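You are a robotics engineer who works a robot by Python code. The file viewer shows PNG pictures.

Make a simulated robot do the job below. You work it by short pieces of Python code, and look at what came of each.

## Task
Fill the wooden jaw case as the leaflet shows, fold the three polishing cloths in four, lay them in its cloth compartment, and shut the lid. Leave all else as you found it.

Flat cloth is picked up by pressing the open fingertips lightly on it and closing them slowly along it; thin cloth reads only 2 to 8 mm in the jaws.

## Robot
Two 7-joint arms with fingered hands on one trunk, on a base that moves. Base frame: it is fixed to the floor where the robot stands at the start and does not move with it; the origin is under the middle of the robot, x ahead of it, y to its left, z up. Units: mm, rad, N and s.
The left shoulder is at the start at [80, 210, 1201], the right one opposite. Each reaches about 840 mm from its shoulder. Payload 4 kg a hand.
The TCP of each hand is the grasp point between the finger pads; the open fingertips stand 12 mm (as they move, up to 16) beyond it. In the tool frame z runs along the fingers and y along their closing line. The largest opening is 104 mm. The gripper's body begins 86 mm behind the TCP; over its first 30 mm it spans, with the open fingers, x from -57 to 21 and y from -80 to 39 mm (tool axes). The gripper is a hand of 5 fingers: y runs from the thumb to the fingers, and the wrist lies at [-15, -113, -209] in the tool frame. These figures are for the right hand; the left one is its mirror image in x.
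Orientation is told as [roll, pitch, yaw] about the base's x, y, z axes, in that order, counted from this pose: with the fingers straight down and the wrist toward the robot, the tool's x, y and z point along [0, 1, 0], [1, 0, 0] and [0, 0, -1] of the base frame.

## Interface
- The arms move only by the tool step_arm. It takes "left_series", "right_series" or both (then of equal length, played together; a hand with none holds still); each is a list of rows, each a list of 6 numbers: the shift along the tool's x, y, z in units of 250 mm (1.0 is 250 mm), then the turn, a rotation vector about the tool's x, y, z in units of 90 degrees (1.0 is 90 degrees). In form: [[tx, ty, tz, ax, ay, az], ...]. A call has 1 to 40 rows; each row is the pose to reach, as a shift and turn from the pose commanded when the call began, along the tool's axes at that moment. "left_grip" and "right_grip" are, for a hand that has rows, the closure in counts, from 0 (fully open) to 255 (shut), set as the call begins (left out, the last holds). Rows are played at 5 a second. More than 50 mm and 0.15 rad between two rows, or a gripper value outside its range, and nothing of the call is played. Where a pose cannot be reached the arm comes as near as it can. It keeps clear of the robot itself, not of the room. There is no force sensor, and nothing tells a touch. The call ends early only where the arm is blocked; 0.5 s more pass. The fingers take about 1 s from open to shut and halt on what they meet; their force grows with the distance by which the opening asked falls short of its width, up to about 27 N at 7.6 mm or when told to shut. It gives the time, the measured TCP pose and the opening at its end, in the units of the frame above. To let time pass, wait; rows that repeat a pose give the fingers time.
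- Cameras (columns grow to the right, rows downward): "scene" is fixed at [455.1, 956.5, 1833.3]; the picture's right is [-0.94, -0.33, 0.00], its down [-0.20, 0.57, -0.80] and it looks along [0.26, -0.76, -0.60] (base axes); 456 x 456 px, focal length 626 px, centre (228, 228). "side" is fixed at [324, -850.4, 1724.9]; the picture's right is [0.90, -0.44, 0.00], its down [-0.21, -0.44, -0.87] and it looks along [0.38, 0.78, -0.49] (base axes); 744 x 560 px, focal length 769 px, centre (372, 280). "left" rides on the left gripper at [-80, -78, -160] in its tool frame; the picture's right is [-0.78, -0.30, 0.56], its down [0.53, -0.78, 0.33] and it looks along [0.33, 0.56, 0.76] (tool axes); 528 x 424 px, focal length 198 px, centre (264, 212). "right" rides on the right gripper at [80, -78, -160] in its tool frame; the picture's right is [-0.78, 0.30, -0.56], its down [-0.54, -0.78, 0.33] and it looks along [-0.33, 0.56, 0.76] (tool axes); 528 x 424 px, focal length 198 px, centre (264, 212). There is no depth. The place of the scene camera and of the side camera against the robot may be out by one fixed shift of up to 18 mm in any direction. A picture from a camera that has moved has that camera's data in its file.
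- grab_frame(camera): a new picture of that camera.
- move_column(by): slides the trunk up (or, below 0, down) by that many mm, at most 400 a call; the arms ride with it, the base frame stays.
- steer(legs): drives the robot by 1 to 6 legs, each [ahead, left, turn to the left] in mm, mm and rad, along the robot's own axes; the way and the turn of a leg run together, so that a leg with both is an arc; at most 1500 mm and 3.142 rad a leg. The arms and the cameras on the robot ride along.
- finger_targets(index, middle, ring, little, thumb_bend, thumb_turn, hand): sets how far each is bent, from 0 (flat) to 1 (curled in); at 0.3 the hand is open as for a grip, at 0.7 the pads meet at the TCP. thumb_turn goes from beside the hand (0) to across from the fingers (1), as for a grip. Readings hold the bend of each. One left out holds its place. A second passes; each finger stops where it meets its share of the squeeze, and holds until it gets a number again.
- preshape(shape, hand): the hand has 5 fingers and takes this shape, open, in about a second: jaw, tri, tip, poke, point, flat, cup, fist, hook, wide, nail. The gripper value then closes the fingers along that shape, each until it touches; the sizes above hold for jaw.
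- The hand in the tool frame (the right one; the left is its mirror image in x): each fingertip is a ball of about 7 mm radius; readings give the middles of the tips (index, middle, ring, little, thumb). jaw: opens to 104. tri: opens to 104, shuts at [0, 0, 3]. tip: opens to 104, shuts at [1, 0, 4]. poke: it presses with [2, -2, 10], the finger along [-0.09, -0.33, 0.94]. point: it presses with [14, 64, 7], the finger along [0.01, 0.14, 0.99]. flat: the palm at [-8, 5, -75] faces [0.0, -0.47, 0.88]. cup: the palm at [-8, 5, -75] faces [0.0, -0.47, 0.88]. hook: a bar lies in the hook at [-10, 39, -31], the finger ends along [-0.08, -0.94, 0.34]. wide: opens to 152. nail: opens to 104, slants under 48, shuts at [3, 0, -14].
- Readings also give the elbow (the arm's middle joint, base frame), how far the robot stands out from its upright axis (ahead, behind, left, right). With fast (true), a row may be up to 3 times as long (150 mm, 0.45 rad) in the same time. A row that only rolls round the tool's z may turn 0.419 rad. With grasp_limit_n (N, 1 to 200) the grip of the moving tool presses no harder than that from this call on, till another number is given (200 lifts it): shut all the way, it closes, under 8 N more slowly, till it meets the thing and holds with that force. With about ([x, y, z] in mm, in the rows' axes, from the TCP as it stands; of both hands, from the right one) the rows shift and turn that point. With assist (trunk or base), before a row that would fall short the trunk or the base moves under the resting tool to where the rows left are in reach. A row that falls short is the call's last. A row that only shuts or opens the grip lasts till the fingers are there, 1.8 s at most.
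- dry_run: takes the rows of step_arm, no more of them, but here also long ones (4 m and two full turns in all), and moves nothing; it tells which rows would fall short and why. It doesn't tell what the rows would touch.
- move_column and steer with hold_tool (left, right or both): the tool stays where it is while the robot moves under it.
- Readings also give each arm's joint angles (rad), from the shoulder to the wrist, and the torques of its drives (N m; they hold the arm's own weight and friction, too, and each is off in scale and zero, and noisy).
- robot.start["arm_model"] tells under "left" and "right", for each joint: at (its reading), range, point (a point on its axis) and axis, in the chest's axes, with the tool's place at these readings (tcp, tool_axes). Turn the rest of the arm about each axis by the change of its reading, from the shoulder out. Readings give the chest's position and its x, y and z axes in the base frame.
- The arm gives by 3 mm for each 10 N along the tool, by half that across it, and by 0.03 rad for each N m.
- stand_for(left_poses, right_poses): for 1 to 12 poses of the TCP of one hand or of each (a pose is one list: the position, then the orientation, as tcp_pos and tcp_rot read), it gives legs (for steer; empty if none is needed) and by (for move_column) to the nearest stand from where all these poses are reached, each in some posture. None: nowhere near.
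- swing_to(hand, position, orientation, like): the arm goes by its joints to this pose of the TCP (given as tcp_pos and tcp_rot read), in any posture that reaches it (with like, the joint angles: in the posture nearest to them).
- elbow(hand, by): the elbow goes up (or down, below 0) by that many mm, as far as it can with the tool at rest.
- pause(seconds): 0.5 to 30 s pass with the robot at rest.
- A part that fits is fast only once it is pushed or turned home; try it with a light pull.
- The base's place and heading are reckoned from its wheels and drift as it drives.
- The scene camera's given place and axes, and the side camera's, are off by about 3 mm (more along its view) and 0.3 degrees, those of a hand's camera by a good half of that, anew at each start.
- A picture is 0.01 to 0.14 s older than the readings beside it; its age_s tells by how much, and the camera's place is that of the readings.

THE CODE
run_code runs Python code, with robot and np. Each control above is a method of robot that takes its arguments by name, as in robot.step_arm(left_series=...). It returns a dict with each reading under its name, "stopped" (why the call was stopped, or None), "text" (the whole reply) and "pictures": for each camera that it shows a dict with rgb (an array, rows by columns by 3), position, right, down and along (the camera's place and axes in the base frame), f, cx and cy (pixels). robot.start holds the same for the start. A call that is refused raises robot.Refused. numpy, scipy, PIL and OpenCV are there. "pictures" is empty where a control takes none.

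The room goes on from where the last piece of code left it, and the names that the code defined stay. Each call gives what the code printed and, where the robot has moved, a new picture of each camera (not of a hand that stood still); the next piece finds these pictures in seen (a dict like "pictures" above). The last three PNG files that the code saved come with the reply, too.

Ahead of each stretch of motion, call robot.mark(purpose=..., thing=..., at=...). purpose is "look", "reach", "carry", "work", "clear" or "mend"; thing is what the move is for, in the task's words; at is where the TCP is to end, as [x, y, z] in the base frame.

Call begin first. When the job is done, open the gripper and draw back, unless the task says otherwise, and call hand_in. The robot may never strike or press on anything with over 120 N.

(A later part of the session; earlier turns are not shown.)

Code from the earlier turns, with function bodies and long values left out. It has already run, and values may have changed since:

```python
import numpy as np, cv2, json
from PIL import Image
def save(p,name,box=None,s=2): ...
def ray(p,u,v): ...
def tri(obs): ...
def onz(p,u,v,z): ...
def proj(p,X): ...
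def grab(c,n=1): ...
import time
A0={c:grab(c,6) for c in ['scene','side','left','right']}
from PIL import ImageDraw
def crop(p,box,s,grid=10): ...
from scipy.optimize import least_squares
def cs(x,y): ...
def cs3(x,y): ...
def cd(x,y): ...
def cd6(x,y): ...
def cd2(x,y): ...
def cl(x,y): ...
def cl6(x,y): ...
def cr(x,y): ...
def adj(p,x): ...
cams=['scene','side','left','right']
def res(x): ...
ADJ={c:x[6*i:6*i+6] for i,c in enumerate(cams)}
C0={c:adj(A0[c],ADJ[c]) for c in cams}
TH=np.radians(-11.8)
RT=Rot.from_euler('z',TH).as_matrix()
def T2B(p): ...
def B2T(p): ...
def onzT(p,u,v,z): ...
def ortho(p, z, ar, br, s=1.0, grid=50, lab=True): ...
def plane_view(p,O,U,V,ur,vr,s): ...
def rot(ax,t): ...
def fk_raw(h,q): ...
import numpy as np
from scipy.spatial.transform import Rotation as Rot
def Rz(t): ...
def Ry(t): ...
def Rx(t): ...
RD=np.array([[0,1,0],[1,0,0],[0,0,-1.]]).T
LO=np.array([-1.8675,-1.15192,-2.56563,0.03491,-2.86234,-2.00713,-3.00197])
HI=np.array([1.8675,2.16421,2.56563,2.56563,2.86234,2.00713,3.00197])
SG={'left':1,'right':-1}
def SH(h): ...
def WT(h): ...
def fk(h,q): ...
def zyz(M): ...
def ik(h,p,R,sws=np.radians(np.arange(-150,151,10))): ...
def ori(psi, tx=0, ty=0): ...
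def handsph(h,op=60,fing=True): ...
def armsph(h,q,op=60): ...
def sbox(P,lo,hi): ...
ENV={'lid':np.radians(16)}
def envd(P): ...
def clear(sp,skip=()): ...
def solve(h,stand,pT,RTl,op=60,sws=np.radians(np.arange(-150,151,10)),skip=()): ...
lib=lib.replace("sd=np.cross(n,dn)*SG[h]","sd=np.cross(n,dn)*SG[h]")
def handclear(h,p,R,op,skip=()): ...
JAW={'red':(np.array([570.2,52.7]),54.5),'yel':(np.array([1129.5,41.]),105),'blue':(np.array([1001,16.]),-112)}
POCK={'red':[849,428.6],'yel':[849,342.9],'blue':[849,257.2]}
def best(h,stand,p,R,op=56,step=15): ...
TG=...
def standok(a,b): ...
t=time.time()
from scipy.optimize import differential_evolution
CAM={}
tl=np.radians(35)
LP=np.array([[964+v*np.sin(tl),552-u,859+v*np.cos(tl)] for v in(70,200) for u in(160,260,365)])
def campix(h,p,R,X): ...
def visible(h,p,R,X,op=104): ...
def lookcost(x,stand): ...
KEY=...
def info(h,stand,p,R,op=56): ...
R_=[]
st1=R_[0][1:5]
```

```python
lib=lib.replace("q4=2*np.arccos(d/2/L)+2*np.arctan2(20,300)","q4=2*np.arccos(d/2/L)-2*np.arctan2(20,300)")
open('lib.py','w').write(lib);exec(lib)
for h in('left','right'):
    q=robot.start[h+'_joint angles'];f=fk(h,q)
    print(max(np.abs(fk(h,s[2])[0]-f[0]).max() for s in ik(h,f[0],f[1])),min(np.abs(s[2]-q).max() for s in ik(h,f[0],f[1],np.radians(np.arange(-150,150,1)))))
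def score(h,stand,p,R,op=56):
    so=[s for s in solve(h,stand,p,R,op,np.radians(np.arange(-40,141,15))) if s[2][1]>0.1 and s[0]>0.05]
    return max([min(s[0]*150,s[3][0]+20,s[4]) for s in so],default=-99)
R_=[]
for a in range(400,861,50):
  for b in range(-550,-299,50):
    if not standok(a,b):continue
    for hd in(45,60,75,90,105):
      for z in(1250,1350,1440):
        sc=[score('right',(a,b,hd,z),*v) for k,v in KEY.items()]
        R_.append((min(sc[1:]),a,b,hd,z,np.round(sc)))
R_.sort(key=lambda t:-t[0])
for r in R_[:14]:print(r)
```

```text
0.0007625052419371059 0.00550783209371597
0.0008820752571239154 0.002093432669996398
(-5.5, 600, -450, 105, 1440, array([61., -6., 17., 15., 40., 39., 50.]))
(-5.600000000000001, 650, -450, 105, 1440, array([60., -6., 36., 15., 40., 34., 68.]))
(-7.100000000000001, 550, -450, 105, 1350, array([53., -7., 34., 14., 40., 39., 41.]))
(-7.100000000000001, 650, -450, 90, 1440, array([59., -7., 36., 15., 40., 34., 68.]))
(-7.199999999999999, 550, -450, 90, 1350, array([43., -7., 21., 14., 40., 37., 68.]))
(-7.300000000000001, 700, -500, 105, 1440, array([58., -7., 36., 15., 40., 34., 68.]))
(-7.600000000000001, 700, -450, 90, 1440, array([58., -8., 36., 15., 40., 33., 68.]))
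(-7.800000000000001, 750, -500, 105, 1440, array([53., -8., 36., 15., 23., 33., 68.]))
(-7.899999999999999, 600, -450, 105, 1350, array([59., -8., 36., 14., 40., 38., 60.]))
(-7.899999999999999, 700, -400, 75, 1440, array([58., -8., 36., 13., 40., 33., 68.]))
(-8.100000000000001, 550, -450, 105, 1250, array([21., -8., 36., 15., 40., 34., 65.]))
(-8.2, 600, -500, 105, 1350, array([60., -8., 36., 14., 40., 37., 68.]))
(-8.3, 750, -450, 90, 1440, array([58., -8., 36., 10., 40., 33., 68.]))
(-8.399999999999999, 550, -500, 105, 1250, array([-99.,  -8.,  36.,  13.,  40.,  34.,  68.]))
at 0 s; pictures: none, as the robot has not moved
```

```python
lib2=r'''
from scipy.spatial.transform import Slerp
from scipy.interpolate import PchipInterpolator
G={'r':robot.start,'odo':np.zeros(4),'cmd':{}}
def O2T(p):
    o=G['odo'];return B2T(np.array(p,float))@Rz(o[3]).T+o[:3]
def RO2T(R):return Rz(G['odo'][3])@RT.T@R
def T2O(p):
    o=G['odo'];return T2B((np.array(p,float)-o[:3])@Rz(o[3]))
def RT2O(R):return RT@Rz(G['odo'][3]).T@R
def rawpose(h,r=None):
    r=r or G['r'];return np.array(r[h+'_tcp_pos'],float),Rot.from_euler('xyz',r[h+'_tcp_rot']).as_matrix()@RD
def pose(h,r=None):
    p,R=rawpose(h,r);return O2T(p),RO2T(R)
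def cmdpose(h):
    p,R=G['cmd'].get(h) or rawpose(h);return O2T(p),RO2T(R)
def unori(R):
    e=Rot.from_matrix(R@RD.T).as_euler('ZXY',degrees=True);return np.array([e[0],e[2],e[1]])
def stand():
    r=G['r'];c=O2T(r['chest position']);x=RO2T(np.array(r['chest axes']).T)[:,0];return (c[0],c[1],np.degrees(np.arctan2(x[1],x[0])),c[2])
def show(hs=('left','right')):
    r=G['r'];print('t',r['time_s'],'stopped',r['stopped'],'stand',np.round(stand(),1))
    for h in hs:
        p,R=pose(h);print(h,p.round(1),unori(R).round(1),'open',r[h+'_opening'],r[h+'_shape'],'q',r[h+'_joint angles'],'elb',O2T(r[h+'_elbow']).round())
def upd(r,reset=False):
    if 'left_tcp_pos' in r:G['r']=r
    if reset:G['cmd']={}
    ex=[l for l in r['text'].split('\n') if not l.startswith(('left_','right_','time_s','chest','stands out','trunk travel','robot x'))]
    if ex:print(' | '.join(ex)[:900])
    return r
def dense(h,wps,start=None,n=60):
    p0,R0=start or cmdpose(h);P=[p0]+[np.array(w[0],float) for w in wps];Rs=[R0]
    for w in wps:Rs.append(Rs[-1] if len(w)<2 or w[1] is None else w[1])
    V=[w[2] if len(w)>2 else 1. for w in wps]
    L=[max(np.linalg.norm(P[i+1]-P[i])/44,Rot.from_matrix(Rs[i].T@Rs[i+1]).magnitude()/0.135,0.02)/V[i] for i in range(len(wps))]
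    return np.array(P),Rs,np.array(L)
def sample(P,Rs,L,N=None,rnd=0.7):
    T=np.r_[0,np.cumsum(L)];tot=T[-1]
    ra=min(1.5,tot/2);N=N or max(1,int(np.ceil(tot+ra)))
    u=np.arange(1,N+1)/N*(tot+ra);e=tot+ra
    s=np.where(u<ra,u*u/2/ra,np.where(u>e-ra,tot-(e-u)**2/2/ra,u-ra/2))
    sl=Slerp(T,Rot.from_matrix(np.array(Rs)));out=[]
    for t in s:
        t=min(max(t,0),tot);w=min(rnd,t,tot-t);ts=t+w*np.array([-.8,-.4,0,.4,.8])
        out.append((np.array([np.interp(ts,T,P[:,k]).mean() for k in range(3)]),sl(np.clip(ts,0,tot)).mean().as_matrix()))
    return out
def plan(left=None,right=None,start={},rnd=0.7):
    W={h:w for h,w in(('left',left),('right',right)) if w}
    Dn={h:list(dense(h,w,start.get(h))) for h,w in W.items()}
    if len(W)==2:
        if len(left)==len(right):
            L=np.maximum(Dn['left'][2],Dn['right'][2]);Dn['left'][2]=Dn['right'][2]=L
        else:
            m=max(d[2].sum() for d in Dn.values())
            for d in Dn.values():d[2]=d[2]*m/d[2].sum()
    return {h:sample(*d,rnd=rnd) for h,d in Dn.items()}
def rows_of(h,ps):
    p0,R0=cmdpose(h)
    return [[*map(float,R0.T@(p-p0)/250),*map(float,Rot.from_matrix(R0.T@R).as_rotvec()/(np.pi/2))] for p,R in ps]
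def play(PL,grip={},**kw):
    N=max(len(v) for v in PL.values());PL={h:v+[v[-1]]*(N-len(v)) for h,v in PL.items()};i=0;first=True
    while i<N:
        n=min(40,N-i)
        for h,v in PL.items():
            R0=cmdpose(h)[1]
            for j in range(n):
                if Rot.from_matrix(R0.T@v[i+j][1]).magnitude()>3.0:n=min(n,j);break
        a={h+'_series':rows_of(h,v[i:i+n]) for h,v in PL.items()}
        if first:a.update({h+'_grip':int(g) for h,g in grip.items()})
        r=upd(robot.step_arm(**a,**kw));first=False
        bad=r['stopped'] or 'short' in r['text']
        for h,v in PL.items():
            p,R=v[i+n-1];G['cmd'][h]=(T2O(p),RT2O(R))
            if bad:G['cmd'].pop(h)
        if bad:print('STOPPED',r['stopped']);return False
        i+=n
    return True
def dry(PL):
    r=robot.dry_run(**{h+'_series':rows_of(h,v[::-1][::int(np.ceil(len(v)/40))][::-1]) for h,v in PL.items()})
    print([l for l in r['text'].split('\n') if 'fingertips' not in l])
def go(left=None,right=None,grip={},rnd=0.7,**kw):
    ok=play(plan(left,right,rnd=rnd),grip,**kw);show([h for h,w in(('left',left),('right',right)) if w]);return ok
def grip(n=1,**kw):
    g={h:kw.pop(h) for h in('left','right') if h in kw}
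    ok=play({h:[cmdpose(h)]*n for h in g},g,**kw);show(list(g));return ok
def mark(purpose,thing,at):robot.mark(purpose=purpose,thing=thing,at=[float(round(x)) for x in T2O(at)])
def swing(h,p,R,like=None):
    a=dict(hand=h,position=T2O(p).tolist(),orientation=Rot.from_matrix(RT2O(R)@RD.T).as_euler('xyz').tolist())
    if like is not None:a['like']=[float(x) for x in like]
    upd(robot.swing_to(**a));G['cmd'].pop(h,None);show([h])
def leg(s0,s1):
    d=Rz(-np.radians(s0[2]))[:2,:2]@(np.array(s1[:2],float)-s0[:2]);t=np.radians(s1[2]-s0[2])
    v=Rz(-t/2)[:2,:2]@d*((t/2)/np.sin(t/2) if abs(t)>1e-6 else 1);return [float(v[0]),float(v[1]),float(t)]
def basepose():
    x,y,hd=G['r']['robot x, y, heading'];p=O2T([x,y,0]);return (p[0],p[1],np.degrees(hd-TH+G['odo'][3]))
def drive(*sts,**kw):
    s=[basepose()]+list(sts);legs=[leg(s[i],s[i+1]) for i in range(len(sts))];print(np.round(legs,2))
    upd(robot.steer(legs=legs,**kw),True);print('base',np.round(basepose(),1));show()
def pic(c,n=1):
    p=grab(c,n)
    if c in('scene','side'):return adj(p,ADJ[c])
    q=dict(p);M=np.stack([p['right'],p['down'],p['along']],1);U,_,Vt=np.linalg.svd(M);M=RT@RO2T(U@Vt)
    q['position']=T2B(O2T(p['position']));q['right'],q['down'],q['along']=M.T;return q
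def simpath(h,ps,st=None,q=None,op=56,skip=(),verbose=1):
    st=st or stand();q=np.array(G['r'][h+'_joint angles'] if q is None else q);Rs=Rz(np.radians(st[2]));o=np.array([st[0],st[1],st[3]]);wc=(999,);wm=(9,)
    for i,(p,R) in enumerate(ps):
        so=ik(h,Rs.T@(p-o),Rs.T@R,np.radians(np.arange(-150,151,3)))
        if not so:print('unreachable at',i,p);return None
        m,sw,q2=min(so,key=lambda s:np.sum((s[2]-q)**2)+0.3*np.sum(np.maximum(0.25-np.minimum(s[2]-LO,HI-s[2]),0)**2)*4)
        if np.abs(q2-q).max()>0.5:print('jump at',i,(q2-q).round(2))
        q=q2;sp=armsph(h,q,op);sp[:,:3]=sp[:,:3]@Rs.T+o;c=clear(sp,skip)
        if c[0]<wc[0]:wc=(*c,i)
        if m<wm[0]:wm=(round(float(m),2),int(np.argmin(np.minimum(q-LO,HI-q)))+1,i)
        if verbose>1:print(i,p.round(),unori(R).round(),round(np.degrees(sw)),q.round(2),c)
    if verbose:print(h,'rows',len(ps),'clear',wc,'margin',wm,'end sw',round(np.degrees(sw)),q.round(2))
    return q
'''
open('lib2.py','w').write(lib2);exec(lib2)
print(unori(ori(40,10,-20)),basepose(),stand())
E=(650,-450,90,1400)
KEY['bluePre']=(np.r_[JAW['blue'][0]+[16,0],940],ori(158,0,10));KEY['nutC']=(np.array([1111,-75,877]),ori(114,0,-15))
for k,v in KEY.items():
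    print(k,handclear('right',*v,50));[print('  ',round(s[1]),round(s[0],2),s[2].round(2),s[3]) for s in solve('right',E,*v,50,np.radians(np.arange(-40,141,20))) if s[2][1]>0.1 and s[2][5]<0]
```

```text
[ 40.  10. -20.] (np.float64(-0.20013476479706369), np.float64(0.4689840891966635), np.float64(12.086478897565412)) (np.float64(3.4216745736211713), np.float64(1.2256194810112877), np.float64(11.799999999999999), np.float64(1202.0))
look (37.3, 'wall', 28)
   -20 -0.01 [ 0.36  1.22  0.37  0.88  0.7  -2.01 -1.93] (38.8, 'wall', 12)
   0 0.11 [ 0.51  1.19  0.    0.88  1.05 -1.9  -1.83] (38.4, 'wall', 12)
   20 0.25 [ 0.67  1.22 -0.37  0.88  1.38 -1.76 -1.77] (38.2, 'wall', 12)
   40 0.39 [ 0.8   1.3  -0.73  0.88  1.7  -1.61 -1.77] (38.2, 'wall', 12)
   60 0.54 [ 0.9   1.42 -1.06  0.88  2.02 -1.47 -1.81] (38.4, 'wall', 12)
   80 0.52 [ 0.95  1.56 -1.39  0.88  2.35 -1.35 -1.9 ] (31.2, 'wall', 19)
   100 0.17 [ 0.95  1.7  -1.7   0.88  2.69 -1.26 -2.02] (32.9, 'wall', 19)
   140 0.01 [ 0.81  1.97 -2.37  0.88 -2.85 -1.24 -2.33] (41.4, 'wall', 12)
bluePre (6.3, 'lid', 2)
   -40 0.2 [ 0.3   0.82  0.89  0.73 -0.11 -1.81 -1.98] (-13.2, 'lid', 16)
   -20 0.2 [ 0.44  0.74  0.46  0.73  0.25 -1.8  -1.85] (1.1, 'lid', 16)
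   0 0.26 [ 0.62  0.71 -0.    0.73  0.6  -1.75 -1.73] (13.9, 'wall', 12)
   20 0.34 [ 0.81  0.74 -0.46  0.73  0.93 -1.67 -1.64] (13.2, 'wall', 12)
   40 0.45 [ 0.94  0.82 -0.89  0.73  1.26 -1.55 -1.59] (12.8, 'wall', 12)
   60 0.58 [ 1.02  0.93 -1.26  0.73  1.59 -1.43 -1.57] (12.7, 'wall', 12)
   80 0.7 [ 1.04  1.05 -1.6   0.73  1.92 -1.31 -1.59] (12.8, 'wall', 12)
   100 0.6 [ 1.02  1.18 -1.92  0.73  2.27 -1.2  -1.66] (13.3, 'wall', 12)
   120 0.23 [ 0.95  1.29 -2.22  0.73  2.63 -1.12 -1.76] (14.1, 'wall', 12)
blueP (5.3, 'lid', 2)
   -40 0.36 [ 0.34  0.79  0.86  0.57 -0.09 -1.64 -1.99] (-10.7, 'lid', 16)
   -20 0.37 [ 0.45  0.73  0.45  0.57  0.25 -1.64 -1.9 ] (1.5, 'lid', 16)
   0 0.41 [ 0.6   0.71  0.    0.57  0.59 -1.6  -1.81] (15.4, 'lid', 16)
   20 0.48 [ 0.74  0.73 -0.45  0.57  0.93 -1.53 -1.74] (16.3, 'lid', 1)
   40 0.54 [ 0.86  0.79 -0.86  0.57  1.26 -1.44 -1.69] (16.3, 'lid', 1)
   60 0.54 [ 0.92  0.87 -1.24  0.57  1.59 -1.34 -1.68] (16.3, 'lid', 1)
   80 0.54 [ 0.94  0.97 -1.59  0.57  1.93 -1.25 -1.7 ] (16.3, 'lid', 1)
   100 0.54 [ 0.92  1.07 -1.91  0.57  2.29 -1.16 -1.75] (16.3, 'lid', 1)
   120 0.2 [ 0.87  1.15 -2.22  0.57  2.66 -1.1  -1.83] (16.3, 'lid', 1)
nutC (5.5, 'table', 0)
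   -40 0.66 [-0.09  0.47  1.61  1.34  0.23 -1.35 -2.07] (44.8, 'wall', 14)
   -20 0.73 [-0.01  0.26  1.25  1.34  0.45 -1.27 -1.86] (41.8, 'wall', 12)
   0 0.85 [ 0.98  0.11  0.    1.34  0.65 -1.16 -1.67] (38.6, 'wall', 12)
   80 -0.02 [ 1.89  0.89 -2.03  1.34  1.37 -0.44 -1.07] (30.9, 'wall', 12)
   100 0.12 [ 1.75  1.07 -2.23  1.34  1.58 -0.23 -1.01] (24.3, 'wall', 19)
yelP (12.5, 'table', 3)
   -40 1.04 [-0.33  0.46  1.53  1.2   0.06 -0.52  0.11] (19.9, 'wall', 4)
   -20 1.17 [-0.19  0.27  1.1   1.2  -0.01 -0.51  0.51] (19.9, 'wall', 4)
   0 1.17 [ 0.64  0.15 -0.    1.2  -0.07 -0.52  0.91] (19.9, 'wall', 4)
   20 0.4 [ 1.47  0.27 -1.1   1.2  -0.12 -0.54  1.3 ] (19.9, 'wall', 4)
   40 0.26 [ 1.61  0.46 -1.53  1.2  -0.15 -0.56  1.68] (19.9, 'wall', 4)
   60 0.29 [ 1.58  0.65 -1.79  1.2  -0.16 -0.59  2.03] (19.9, 'wall', 4)
   80 0.38 [ 1.49  0.84 -2.01  1.2  -0.15 -0.62  2.37] (19.9, 'wall', 4)
   100 0.3 [ 1.36  1.01 -2.22  1.2  -0.13 -0.65  2.7 ] (19.9, 'wall', 4)
   120 -0.02 [ 1.2   1.15 -2.44  1.2  -0.09 -0.67  3.02] (19.9, 'wall', 19)
stB (17.3, 'lid', 28)
   -40 0.63 [-0.51  0.58  1.2   1.1   0.13 -1.38 -1.36] (16.2, 'lid', 12)
   -20 0.68 [-0.3   0.43  0.71  1.1   0.39 -1.33 -1.18] (14.6, 'lid', 12)
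   0 0.77 [ 0.15  0.37  0.    1.1   0.64 -1.24 -1.01] (13.7, 'lid', 12)
   20 0.89 [ 0.59  0.43 -0.71  1.1   0.88 -1.11 -0.87] (13.2, 'lid', 12)
   40 1.05 [ 0.8   0.58 -1.2   1.1   1.12 -0.96 -0.76] (12.9, 'lid', 15)
   60 1.0 [ 0.86  0.76 -1.54  1.1   1.37 -0.79 -0.68] (6.8, 'lid', 15)
   80 0.75 [ 0.84  0.94 -1.82  1.1   1.66 -0.6  -0.67] (-3.7, 'lid', 16)
   100 0.49 [ 0.76  1.11 -2.08  1.1   2.05 -0.43 -0.77] (-9.2, 'lid', 16)
   120 0.17 [ 0.64  1.26 -2.33  1.1   2.69 -0.3  -1.14] (-1.3, 'lid', 16)
stN (10.0, 'table', 0)
   -40 0.04 [-1.83  0.47  1.63  1.37 -0.14 -0.79 -0.57] (48.2, 'case', 5)
   -20 0.1 [-1.77  0.25  1.3   1.37 -0.09 -0.81 -0.27] (48.2, 'case', 5)
   20 1.19 [ 0.32  0.25 -1.3   1.37  0.04 -0.82  0.34] (48.2, 'case', 5)
   40 0.93 [ 0.38  0.47 -1.63  1.37  0.11 -0.8   0.64] (48.2, 'case', 5)
   60 0.72 [ 0.31  0.69 -1.85  1.37  0.16 -0.77  0.95] (48.2, 'case', 5)
   80 0.53 [ 0.2   0.9  -2.04  1.37  0.2  -0.73  1.26] (48.2, 'case', 5)
   100 0.33 [ 0.06  1.08 -2.23  1.37  0.22 -0.69  1.59] (48.2, 'case', 5)
   120 0.13 [-0.11  1.24 -2.44  1.37  0.21 -0.64  1.94] (48.2, 'case', 5)
at 0 s; pictures: none, as the robot has not moved
```

```python
mark('reach','jaws behind the lid',[780,10,1450])
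upd(robot.move_column(by=195),True)
drive((190,-430,48),(635,-460,90))
```

```text
[[ -51.71 -475.61    0.63]
 [ 134.46 -435.89    0.73]]
base [ 635.3 -440.3   94.6]
t 8.8 stopped None stand [ 632.4 -435.1   94.6 1394.5]
left [ 396.5  102.6 1381.8] [94.5  0.2  0. ] open 103.6 jaw q [0.415, 1.442, -0.559, 1.496, 0.71, -2.018, 0.471] elb [ 265. -124. 1338.]
right [ 739.7   42.2 1450. ] [94.6  0.3  0.1] open 103.6 jaw q [-0.822, 1.74, 0.644, 1.623, -1.295, -2.018, -0.649] elb [ 595. -170. 1430.]
at 9 s; pictures: scene, right, left, side
```

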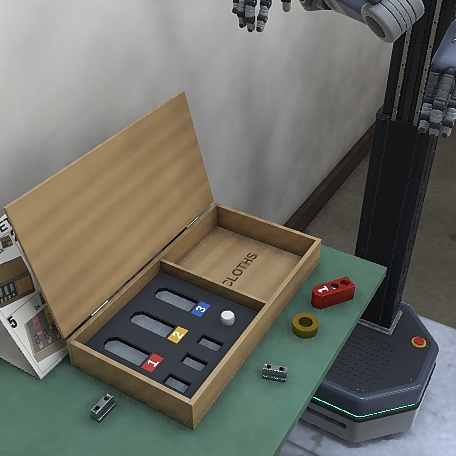

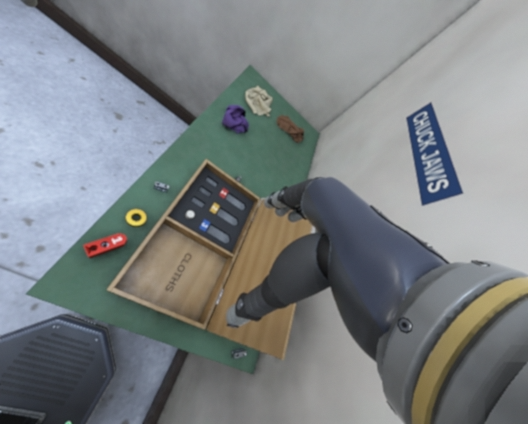

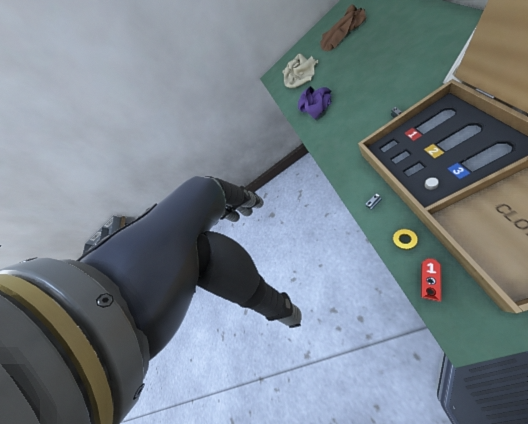

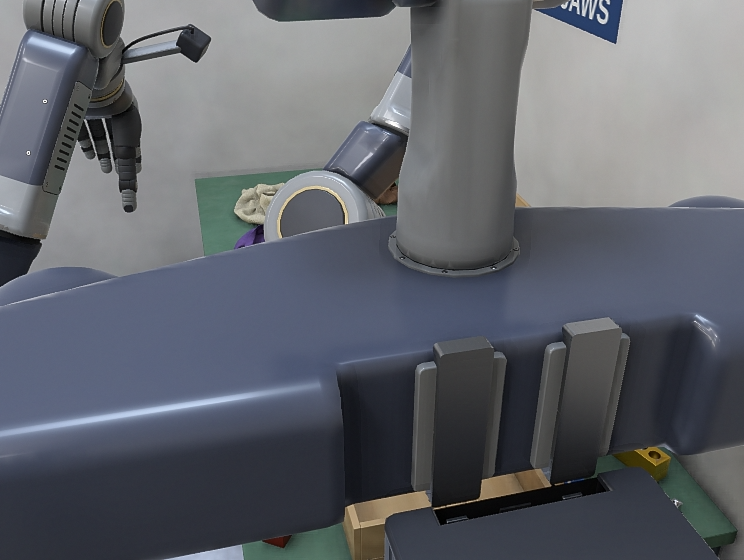

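```python
lib3=r'''
from scipy.ndimage import map_coordinates,gaussian_filter
def rect(a0,a1,b0,b1,z):
    c=[(a0,b0,z),(a1,b0,z),(a1,b1,z),(a0,b1,z)];return [(c[i],c[(i+1)%4]) for i in range(4)]
CASE={'outer':[((646.2,-49.5,928.7),(646.2,493,928.7)),((646.2,493,928.7),(936.2,493,928.7)),((646.2,-49.5,928.7),(936.2,-49.5,928.7))],
 'inner':rect(656.2,926.2,-39.5,483,928.7),
 'labels':sum([rect(770,796,b-21.5,b+21.5,893) for b in(428.6,342.9,257.2)],[]),
 'table':[((500.3,-116,859),(500.3,1440,859)),((500.3,-116,859),(1200,-116,859))]}
def edgepts(segs,step=10,trim=3):
    P=[];Tn=[]
    for a,b in segs:
        a=np.array(a,float);b=np.array(b,float);L=np.linalg.norm(b-a);n=max(2,int(L/step))
        for t in np.linspace(trim/L,1-trim/L,n):P.append(a+(b-a)*t);Tn.append((b-a)/L)
    return np.array(P),np.array(Tn)
def handmask(h):
    m=np.zeros((424,528),np.uint8)
    pl=np.array([(262,190),(315,172),(375,200),(450,255),(528,265),(528,424),(375,424),(370,355),(322,295),(225,335),(220,305),(280,245),(300,230),(262,212)],np.int32)
    if h=='left':pl[:,0]=528-pl[:,0]
    cv2.fillPoly(m,[pl],1);return m>0
def search(p,X,Tn,w,mask=None,thr=4):
    uv=proj(p,T2B(X));t=proj(p,T2B(X+Tn))-uv;t/=np.linalg.norm(t,axis=1,keepdims=True)+1e-9;n=np.c_[-t[:,1],t[:,0]]
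    H,W=p['rgb'].shape[:2];ok=(uv[:,0]>3)&(uv[:,0]<W-3)&(uv[:,1]>3)&(uv[:,1]<H-3)&(((T2B(X)-p['position'])@p['along'])>20)
    if mask is not None:ok&=~mask[np.clip(uv[:,1].astype(int),0,H-1),np.clip(uv[:,0].astype(int),0,W-1)]
    s=np.arange(-w-.5,w+.51,.125);im=p['rgb'].astype(float);prof=0
    for k in(-1,0,1):
        Q=uv[:,None]+n[:,None]*s[None,:,None]+t[:,None]*k-.5
        prof=prof+np.stack([map_coordinates(im[...,c],[Q[...,1],Q[...,0]],order=1,mode='nearest') for c in range(3)],-1)/3
    g=np.linalg.norm(prof[:,8:]-prof[:,:-8],axis=-1);g=gaussian_filter(g,(0,2));ss=s[4:-4]
    j=np.argmax(g*(1-0.3*(ss/w)**2),1);ok&=(g[np.arange(len(j)),j]>thr)&(j>0)&(j<len(ss)-1)
    return uv+n*ss[j][:,None],n,ok
def draw(p,segs,box=None,s=3,col=(255,0,0),im=None):
    H,W=p['rgb'].shape[:2];box=box or(0,0,W,H);im=im or crop(p,box,s,20 if s<4 else 10);d=ImageDraw.Draw(im)
    for a,b in segs:
        X=T2B(np.linspace(a,b,12));X=X[(X-p['position'])@p['along']>20]
        if len(X)>1:d.line([tuple(u) for u in(proj(p,X)-box[:2])*s],fill=col)
    return im
def register(ps,keys=('outer','inner','labels'),ws=(5,3,1.5,1.2),x0=None,apply=False,masks=None):
    X,Tn=edgepts(sum([CASE[k] for k in keys],[]));c=np.array([790,220,900.]);x=np.zeros(4) if x0 is None else np.array(x0,float)
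    f=lambda x,X:(X-c)@Rz(x[3]/1000).T+c+x[:3]
    for w in ws:
        M=[search(p,f(x,X),Tn,w,None if masks is None else m) for p,m in zip(ps,masks or ps)]
        def rs(x):return np.concatenate([((proj(p,T2B(f(x,X[ok])))-uv[ok])*n[ok]).sum(1) for p,(uv,n,ok) in zip(ps,M)]+[[x[2]*0.2]])
        so=least_squares(rs,x,loss='cauchy',f_scale=w/4);x=so.x
    print('case seen shifted by',x.round(2),'n',len(so.fun),'med',np.median(np.abs(so.fun)).round(2))
    if apply:applyreg(x)
    return x
def applyreg(x,usez=False):
    c=np.array([790,220,900.]);o=G['odo'];Ri=Rz(-x[3]/1000);t=np.array([x[0],x[1],x[2] if usez else 0])
    G['odo']=np.r_[Ri@(o[:3]-c-t)+c,o[3]-x[3]/1000];print('odo',G['odo'].round(4))
ALL=sum(CASE.values(),[])
'''
open('lib3.py','w').write(lib3);exec(lib3)
for c in cams:
    print(c,end=' ');register([C0[c]],ws=(1.5,1.2),masks=[handmask(c)] if c in SG else None)
L1,R1=pic('left',3),pic('right',3)
draw(L1,ALL,(260,0,528,380),3).save('a.png');draw(R1,ALL,(20,130,330,390),4).save('b.png')
```

```text
scene case seen shifted by [-1.22  2.8   2.82  0.21] n 307 med 0.06
side case seen shifted by [-0.18 -0.61  0.89 -0.37] n 305 med 0.07
left case seen shifted by [0.09 0.11 0.64 1.46] n 276 med 0.08
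right case seen shifted by [-0.54 -0.43  0.95 -1.13] n 306 med 0.1
at 9 s; pictures: a.png, b.png
```

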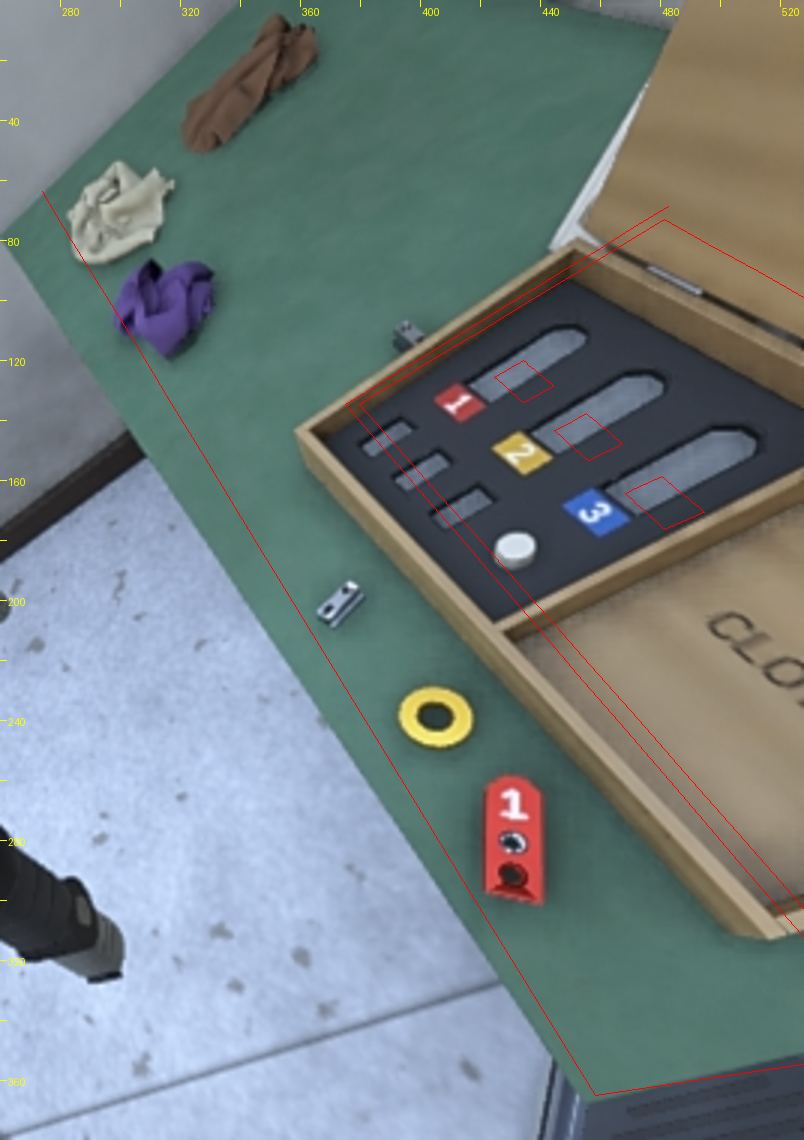

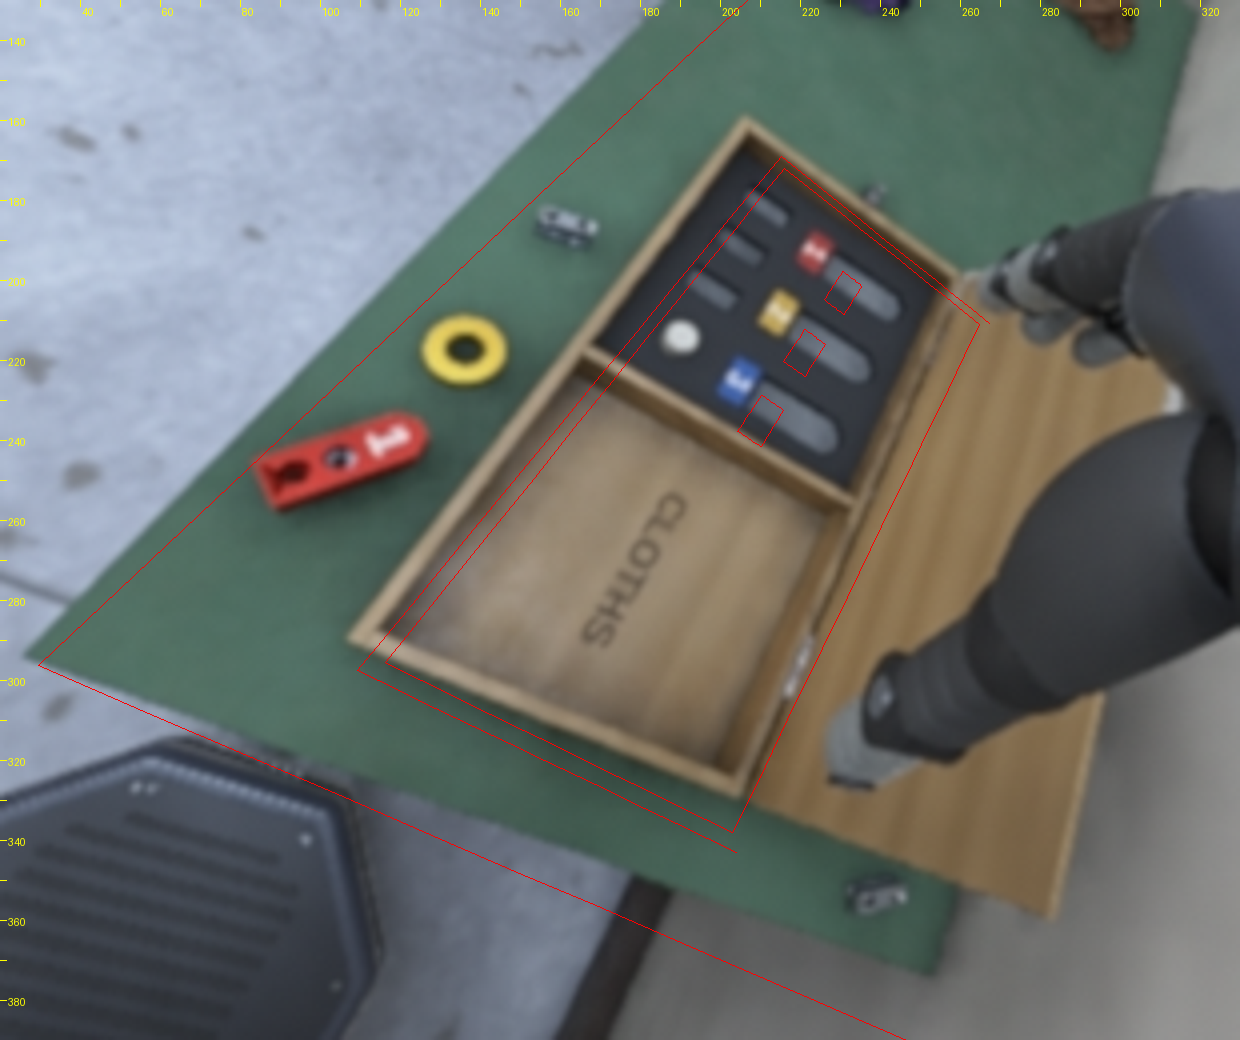

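```python
def coarse(obs):
    # obs: list of (pic,u,v,true T point)
    c=np.array([790,220,900.]);A=np.array([o[3] for o in obs],float);B=np.array([onzT(o[0],o[1],o[2],o[3][2]) for o in obs])
    so=least_squares(lambda x:((A-c)@Rz(x[2]/1000).T+c+[x[0],x[1],0]-B)[:,:2].ravel(),np.zeros(3));print('coarse',so.x.round(1),np.abs(so.fun).max().round(1))
    return np.array([so.x[0],so.x[1],0,so.x[2]])
LAB=[(783,428.6,893),(783,342.9,893),(783,257.2,893)]
x0=coarse([(L1,260+459/3,403/3,LAB[0]),(L1,260+521/3,453/3,LAB[1]),(L1,260+596/3,513/3,LAB[2]),(R1,20+816/4,130+253/4,LAB[0]),(R1,20+740/4,130+381/4,LAB[2]),(R1,20+347/4,130+637/4,(646.2,-49.5,928.7))])
register([L1],x0=x0,ws=(1.5,1.2),masks=[handmask('left')]);register([R1],x0=x0,ws=(1.5,1.2),masks=[handmask('right')])
x=register([L1,R1],keys=('outer','inner','labels','table'),x0=x0,ws=(1.5,1.2),masks=[handmask('left'),handmask('right')],apply=True)
show();print(basepose())
L1,R1=pic('left',3),pic('right',3)
register([L1],ws=(1.5,1.2),masks=[handmask('left')]);register([R1],ws=(1.5,1.2),masks=[handmask('right')])
draw(R1,ALL,(20,130,330,390),4).save('b.png')
ortho(L1,865,(480,1220),(480,1460),1.4,50).save('a.png')
q0=np.array(G['r']['right_joint angles']);st=stand();Rs=Rz(np.radians(st[2]));o=np.array([st[0],st[1],st[3]])
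pL,RL=np.array([960,175,1280.]),ori(178,-12,-30)
print(visible('right',pL,RL,LP).round(),campix('right',pL,RL,LP))
for s in solve('right',st,pL,RL,104,np.radians([10,30,50])):
    if s[2][1]>0 and s[2][5]<0:
        print(round(s[1]),s[2].round(2),s[3])
        for t in np.linspace(0,1,9):
            sp=armsph('right',q0+(s[2]-q0)*t,104);sp[:,:3]=sp[:,:3]@Rs.T+o;print('   ',(fk('right',q0+(s[2]-q0)*t)[0]@Rs.T+o).round(),clear(sp))
```

```text
coarse [-35.7  19.1  62.3] 2.7
case seen shifted by [-34.68  17.81  -0.63  70.56] n 223 med 0.1
case seen shifted by [-35.34  20.5   -0.92  65.58] n 307 med 0.17
case seen shifted by [-34.4   19.18  -2.2   68.65] n 910 med 0.23
odo [19.771 33.22   0.    -0.069]
t 8.8 stopped None stand [ 620.9 -444.2   90.7 1394.5]
left [ 422.4  108.4 1381.8] [90.6  0.2  0. ] open 103.6 jaw q [0.415, 1.442, -0.559, 1.496, 0.71, -2.018, 0.471] elb [ 276. -109. 1338.]
right [ 760.6   24.5 1450. ] [90.7  0.3  0.1] open 103.6 jaw q [-0.822, 1.74, 0.644, 1.623, -1.295, -2.018, -0.649] elb [ 602. -177. 1430.]
(np.float64(623.333772080629), np.float64(-449.61747304819954), np.float64(90.71609934352259))
case seen shifted by [-0.28 -1.39 -0.63  2.23] n 222 med 0.1
case seen shifted by [-0.84  1.44 -0.79 -2.39] n 307 med 0.14
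[65. 96. 45. 36. 45. 32.] (array([[144.559, 334.761],
       [104.716, 319.183],
       [ 45.346, 295.971],
       [162.168, 388.166],
       [113.446, 379.461],
       [ 31.862, 364.886]]), array([436.129, 373.298, 307.324, 345.39 , 282.559, 216.585]), array([1066.457,   31.154, 1361.839]))
10 [ 0.64  1.27 -0.18  0.8   1.23 -1.87 -1.83] (43.4, 'wall', 12)
    [ 761.   25. 1449.] (333.3, 'lid', 3)
    [ 777.   77. 1472.] (331.8, 'lid', 6)
    [ 791.  122. 1480.] (313.5, 'lid', 37)
    [ 808.  160. 1469.] (264.8, 'lid', 35)
    [ 828.  189. 1440.] (207.2, 'lid', 35)
    [ 855.  205. 1399.] (151.1, 'lid', 35)
    [ 887.  207. 1353.] (100.5, 'lid', 35)
    [ 921.  195. 1311.] (64.4, 'lid', 35)
    [ 960.  175. 1280.] (43.4, 'wall', 28)
30 [ 0.77  1.32 -0.54  0.8   1.56 -1.73 -1.8 ] (43.3, 'wall', 12)
    [ 761.   25. 1449.] (333.3, 'lid', 3)
    [ 778.   82. 1489.] (340.6, 'lid', 37)
    [ 789.  129. 1510.] (307.6, 'lid', 36)
    [ 798.  169. 1505.] (252.6, 'lid', 35)
    [ 814.  200. 1473.] (191.8, 'lid', 35)
    [ 839.  216. 1422.] (134.9, 'lid', 35)
    [ 873.  215. 1365.] (89.4, 'lid', 35)
    [ 913.  200. 1315.] (69.3, 'lid', 35)
    [ 960.  175. 1280.] (43.3, 'wall', 28)
50 [ 0.88  1.41 -0.88  0.8   1.88 -1.6  -1.82] (43.4, 'wall', 12)
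    [ 761.   25. 1449.] (333.3, 'lid', 3)
    [ 778.   85. 1508.] (339.3, 'lid', 37)
    [ 782.  131. 1544.] (303.9, 'lid', 36)
    [ 781.  172. 1543.] (246.1, 'lid', 35)
    [ 788.  204. 1505.] (185.4, 'lid', 35)
    [ 812.  222. 1443.] (132.4, 'lid', 35)
    [ 852.  220. 1375.] (98.0, 'lid', 35)
    [ 901.  201. 1317.] (95.6, 'lid', 35)
    [ 960.  175. 1280.] (43.4, 'wall', 28)
at 9 s; pictures: b.png, a.png
```

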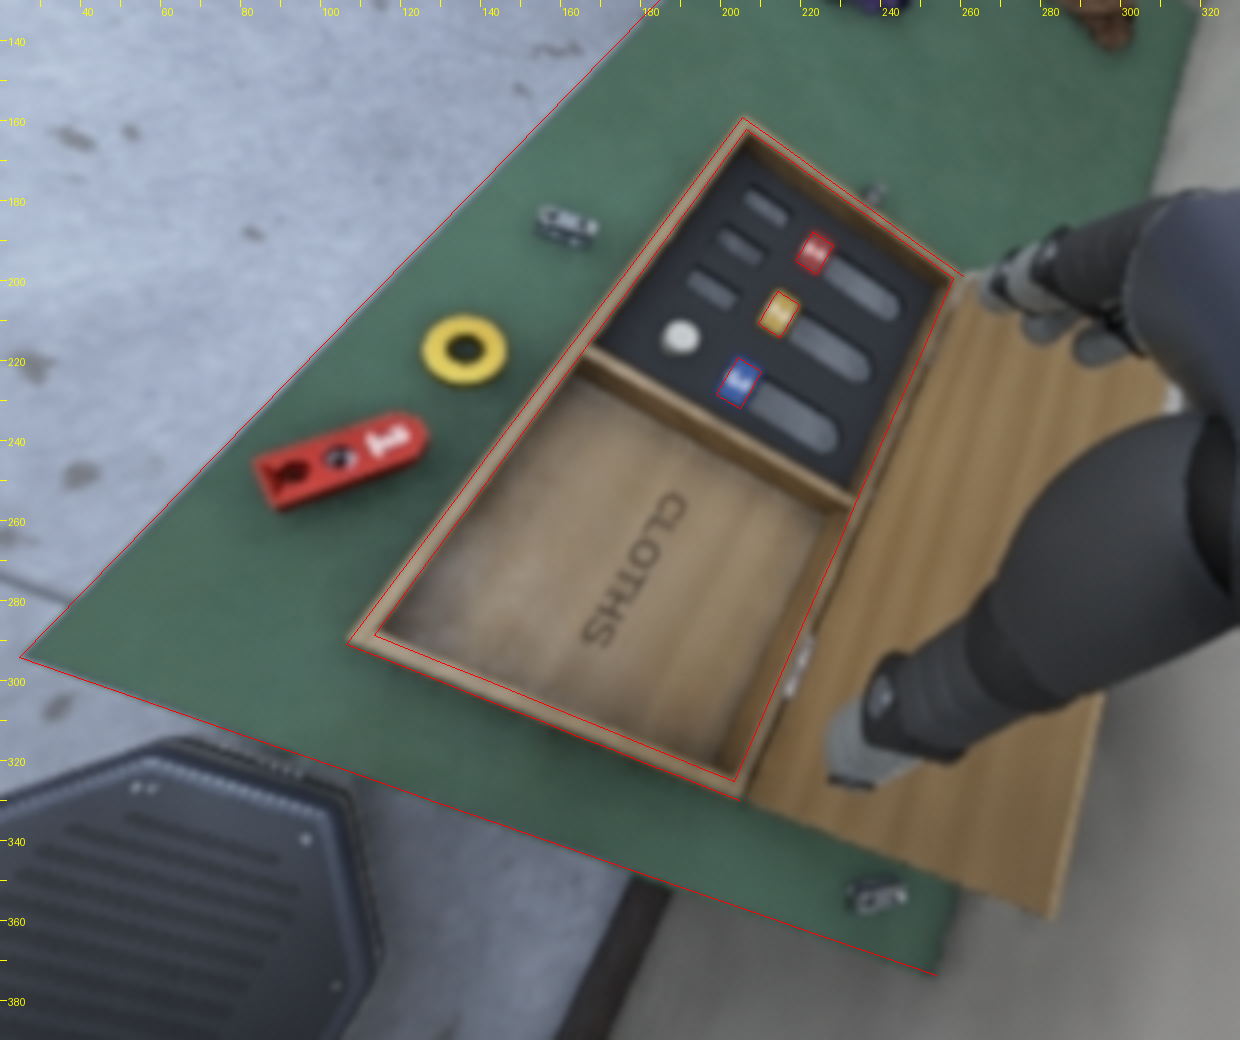

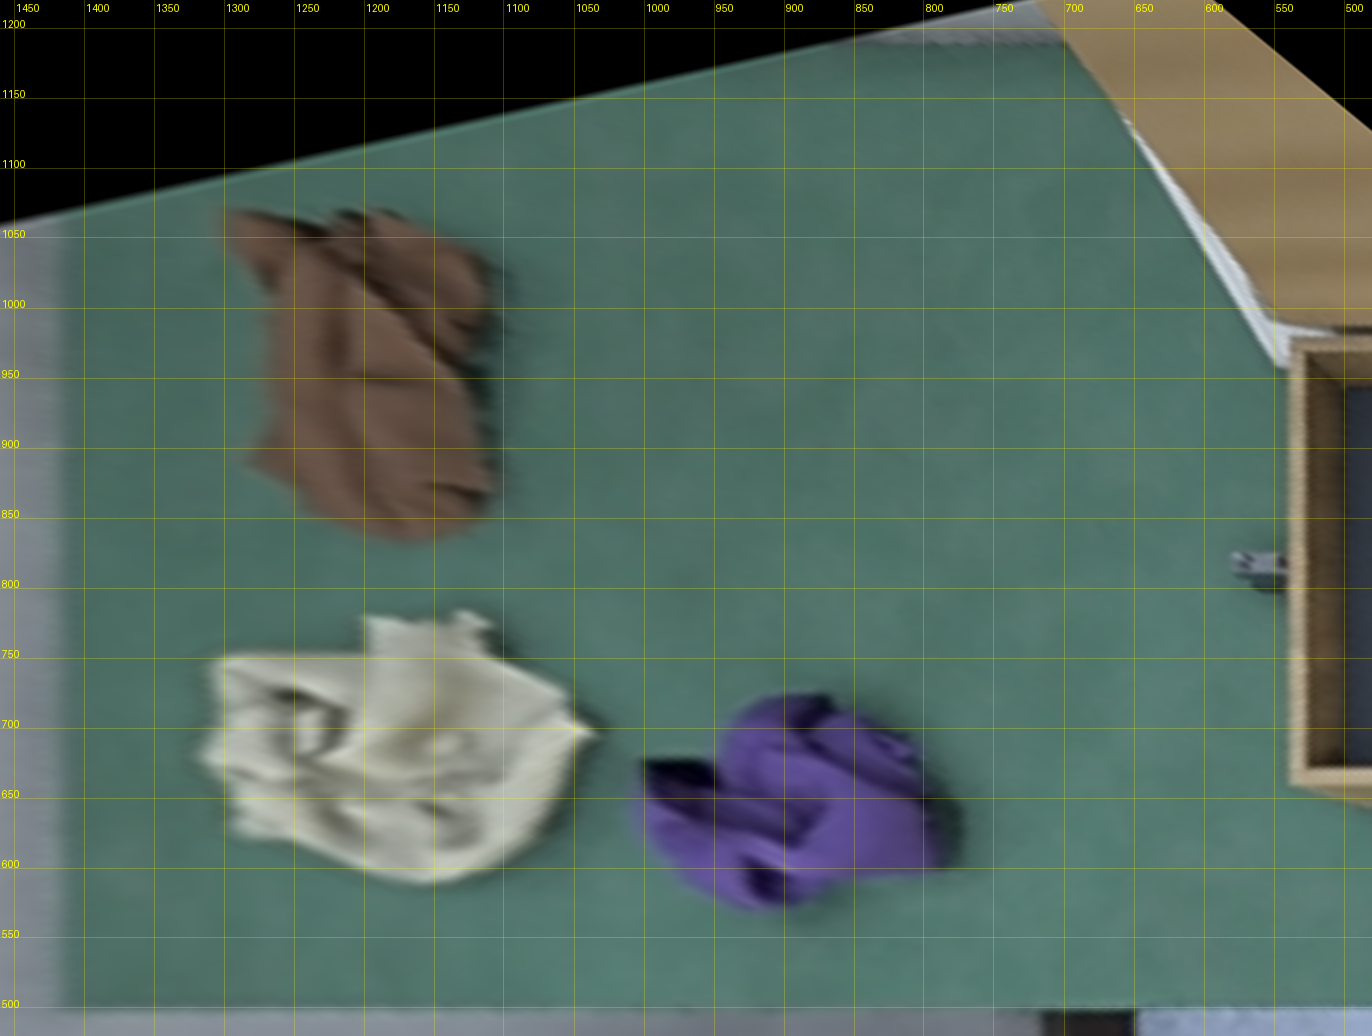

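```python
pL,RL=np.array([964,200,1268.]),ori(182,-9,-29)
print(visible('right',pL,RL,LP).round(),campix('right',pL,RL,LP)[2],handclear('right',pL,RL,104))
so=[s for s in solve('right',stand(),pL,RL,104,np.radians([35])) if s[2][1]>0 and s[2][5]<0];print(so)
assert so and so[0][3][0]>25
mark('look','leaflet',pL)
upd(robot.preshape(shape='tri',hand='right'))
swing('right',pL,RL,so[0][2])
R2=pic('right',8)
tl=np.radians(35)
plane_view(R2,[964,552,859],[0,-1,0],[np.sin(tl),0,np.cos(tl)],(-20,440),(-10,330),3).save('a.png')
print(G['r']['right_fingertips'],G['r']['right_bend'])
```

```text
[65. 99. 47. 42. 57. 23.] [1072.754   62.385 1357.202] (38.6, 'lid', 6)
[(np.float64(0.2863960527404026), np.float64(35.0), array([ 0.696,  1.423, -0.616,  0.56 ,  1.576, -1.721, -1.952]), (43.6, 'wall', 12), np.float64(212.55663905221815))]
t 14.7 stopped None stand [ 621.2 -445.    90.7 1394.9]
right [ 963.2  200.5 1268.6] [-178.2   -9.   -29. ] open 102.1 tri q [0.7, 1.428, -0.634, 0.564, 1.592, -1.714, -1.948] elb [1025. -146. 1337.]
[[7.4, 58.1, 3.6], [-9.3, 58.8, 4.1], [-24.7, -7.4, -55.5], [-37.2, -7.4, -60.9], [0.3, -60.2, 2.5]] [0.31, 0.3, 0.95, 0.96, 0.3, 0.97]
at 15 s; pictures: scene, right, side, a.png
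```

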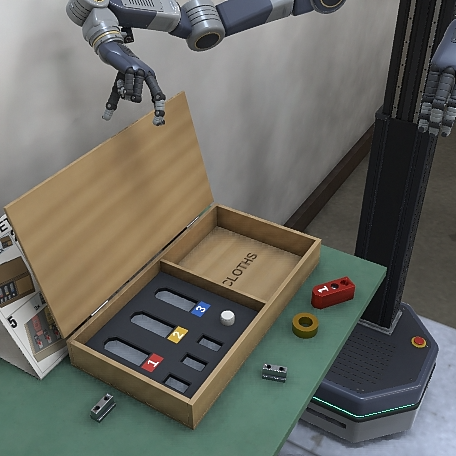

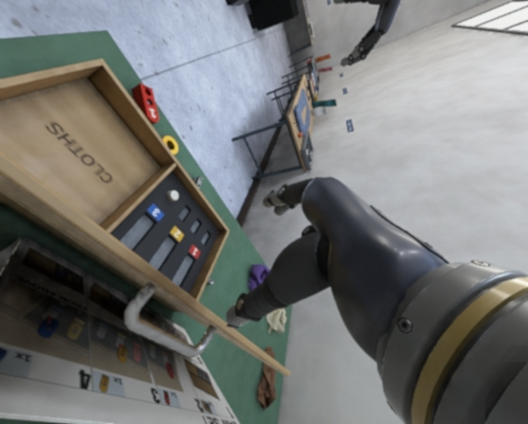

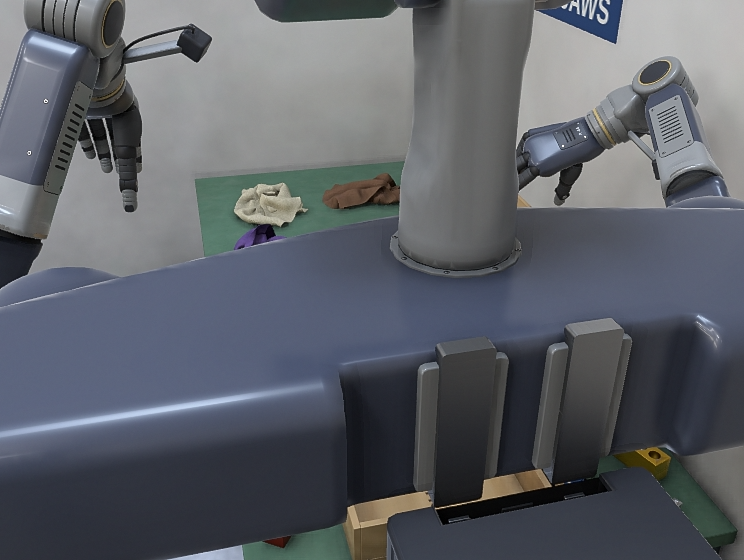

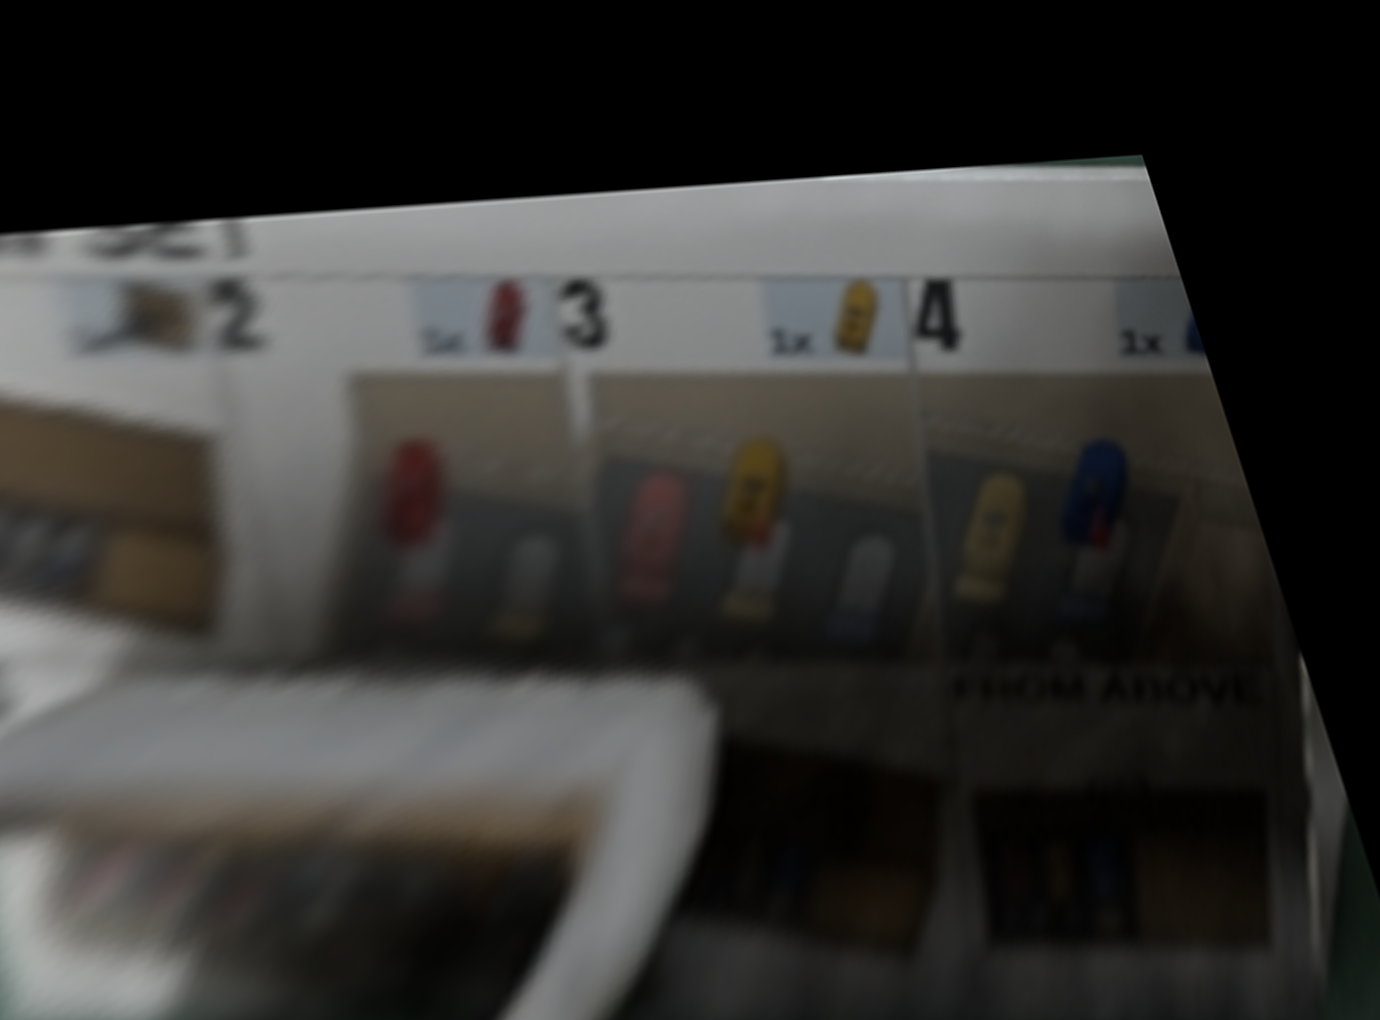

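```python
ims=[robot.grab_frame(camera='right')['pictures']['right']['rgb'].astype(np.float32) for i in range(30)]
av=np.mean(ims,0);q=dict(R2);q['rgb']=av
def pv(p,O,U,V,ur,vr,s):
    H=int((vr[1]-vr[0])*s);W=int((ur[1]-ur[0])*s)
    v=vr[1]-(np.arange(H)+.5)/s;u=ur[0]+(np.arange(W)+.5)/s
    Uu,Vv=np.meshgrid(u,v);X=T2B(np.array(O)+Uu[...,None]*np.array(U)+Vv[...,None]*np.array(V));uv=proj(p,X)-.5
    return cv2.remap(p['rgb'],uv[...,0].astype(np.float32),uv[...,1].astype(np.float32),cv2.INTER_CUBIC)
sh=av+1.5*(av-cv2.GaussianBlur(av,(0,0),1.0));q['rgb']=sh
im=np.clip(pv(q,[964,552,859],[0,-1,0],[np.sin(tl),0,np.cos(tl)],(0,430),(-5,290),3.4),0,None)
g=cv2.GaussianBlur(np.minimum(im.mean(2),70),(0,0),35)[...,None]
Image.fromarray(np.clip(im/(g+3)*100,0,255).astype(np.uint8)).save('a.png')
q['rgb']=np.clip((np.clip(av,0,None)/255)**0.55*255,0,255).astype(np.uint8)
crop(q,(0,200,300,424),5).save('b.png')
```

```text
at 15 s; pictures: a.png, b.png
```

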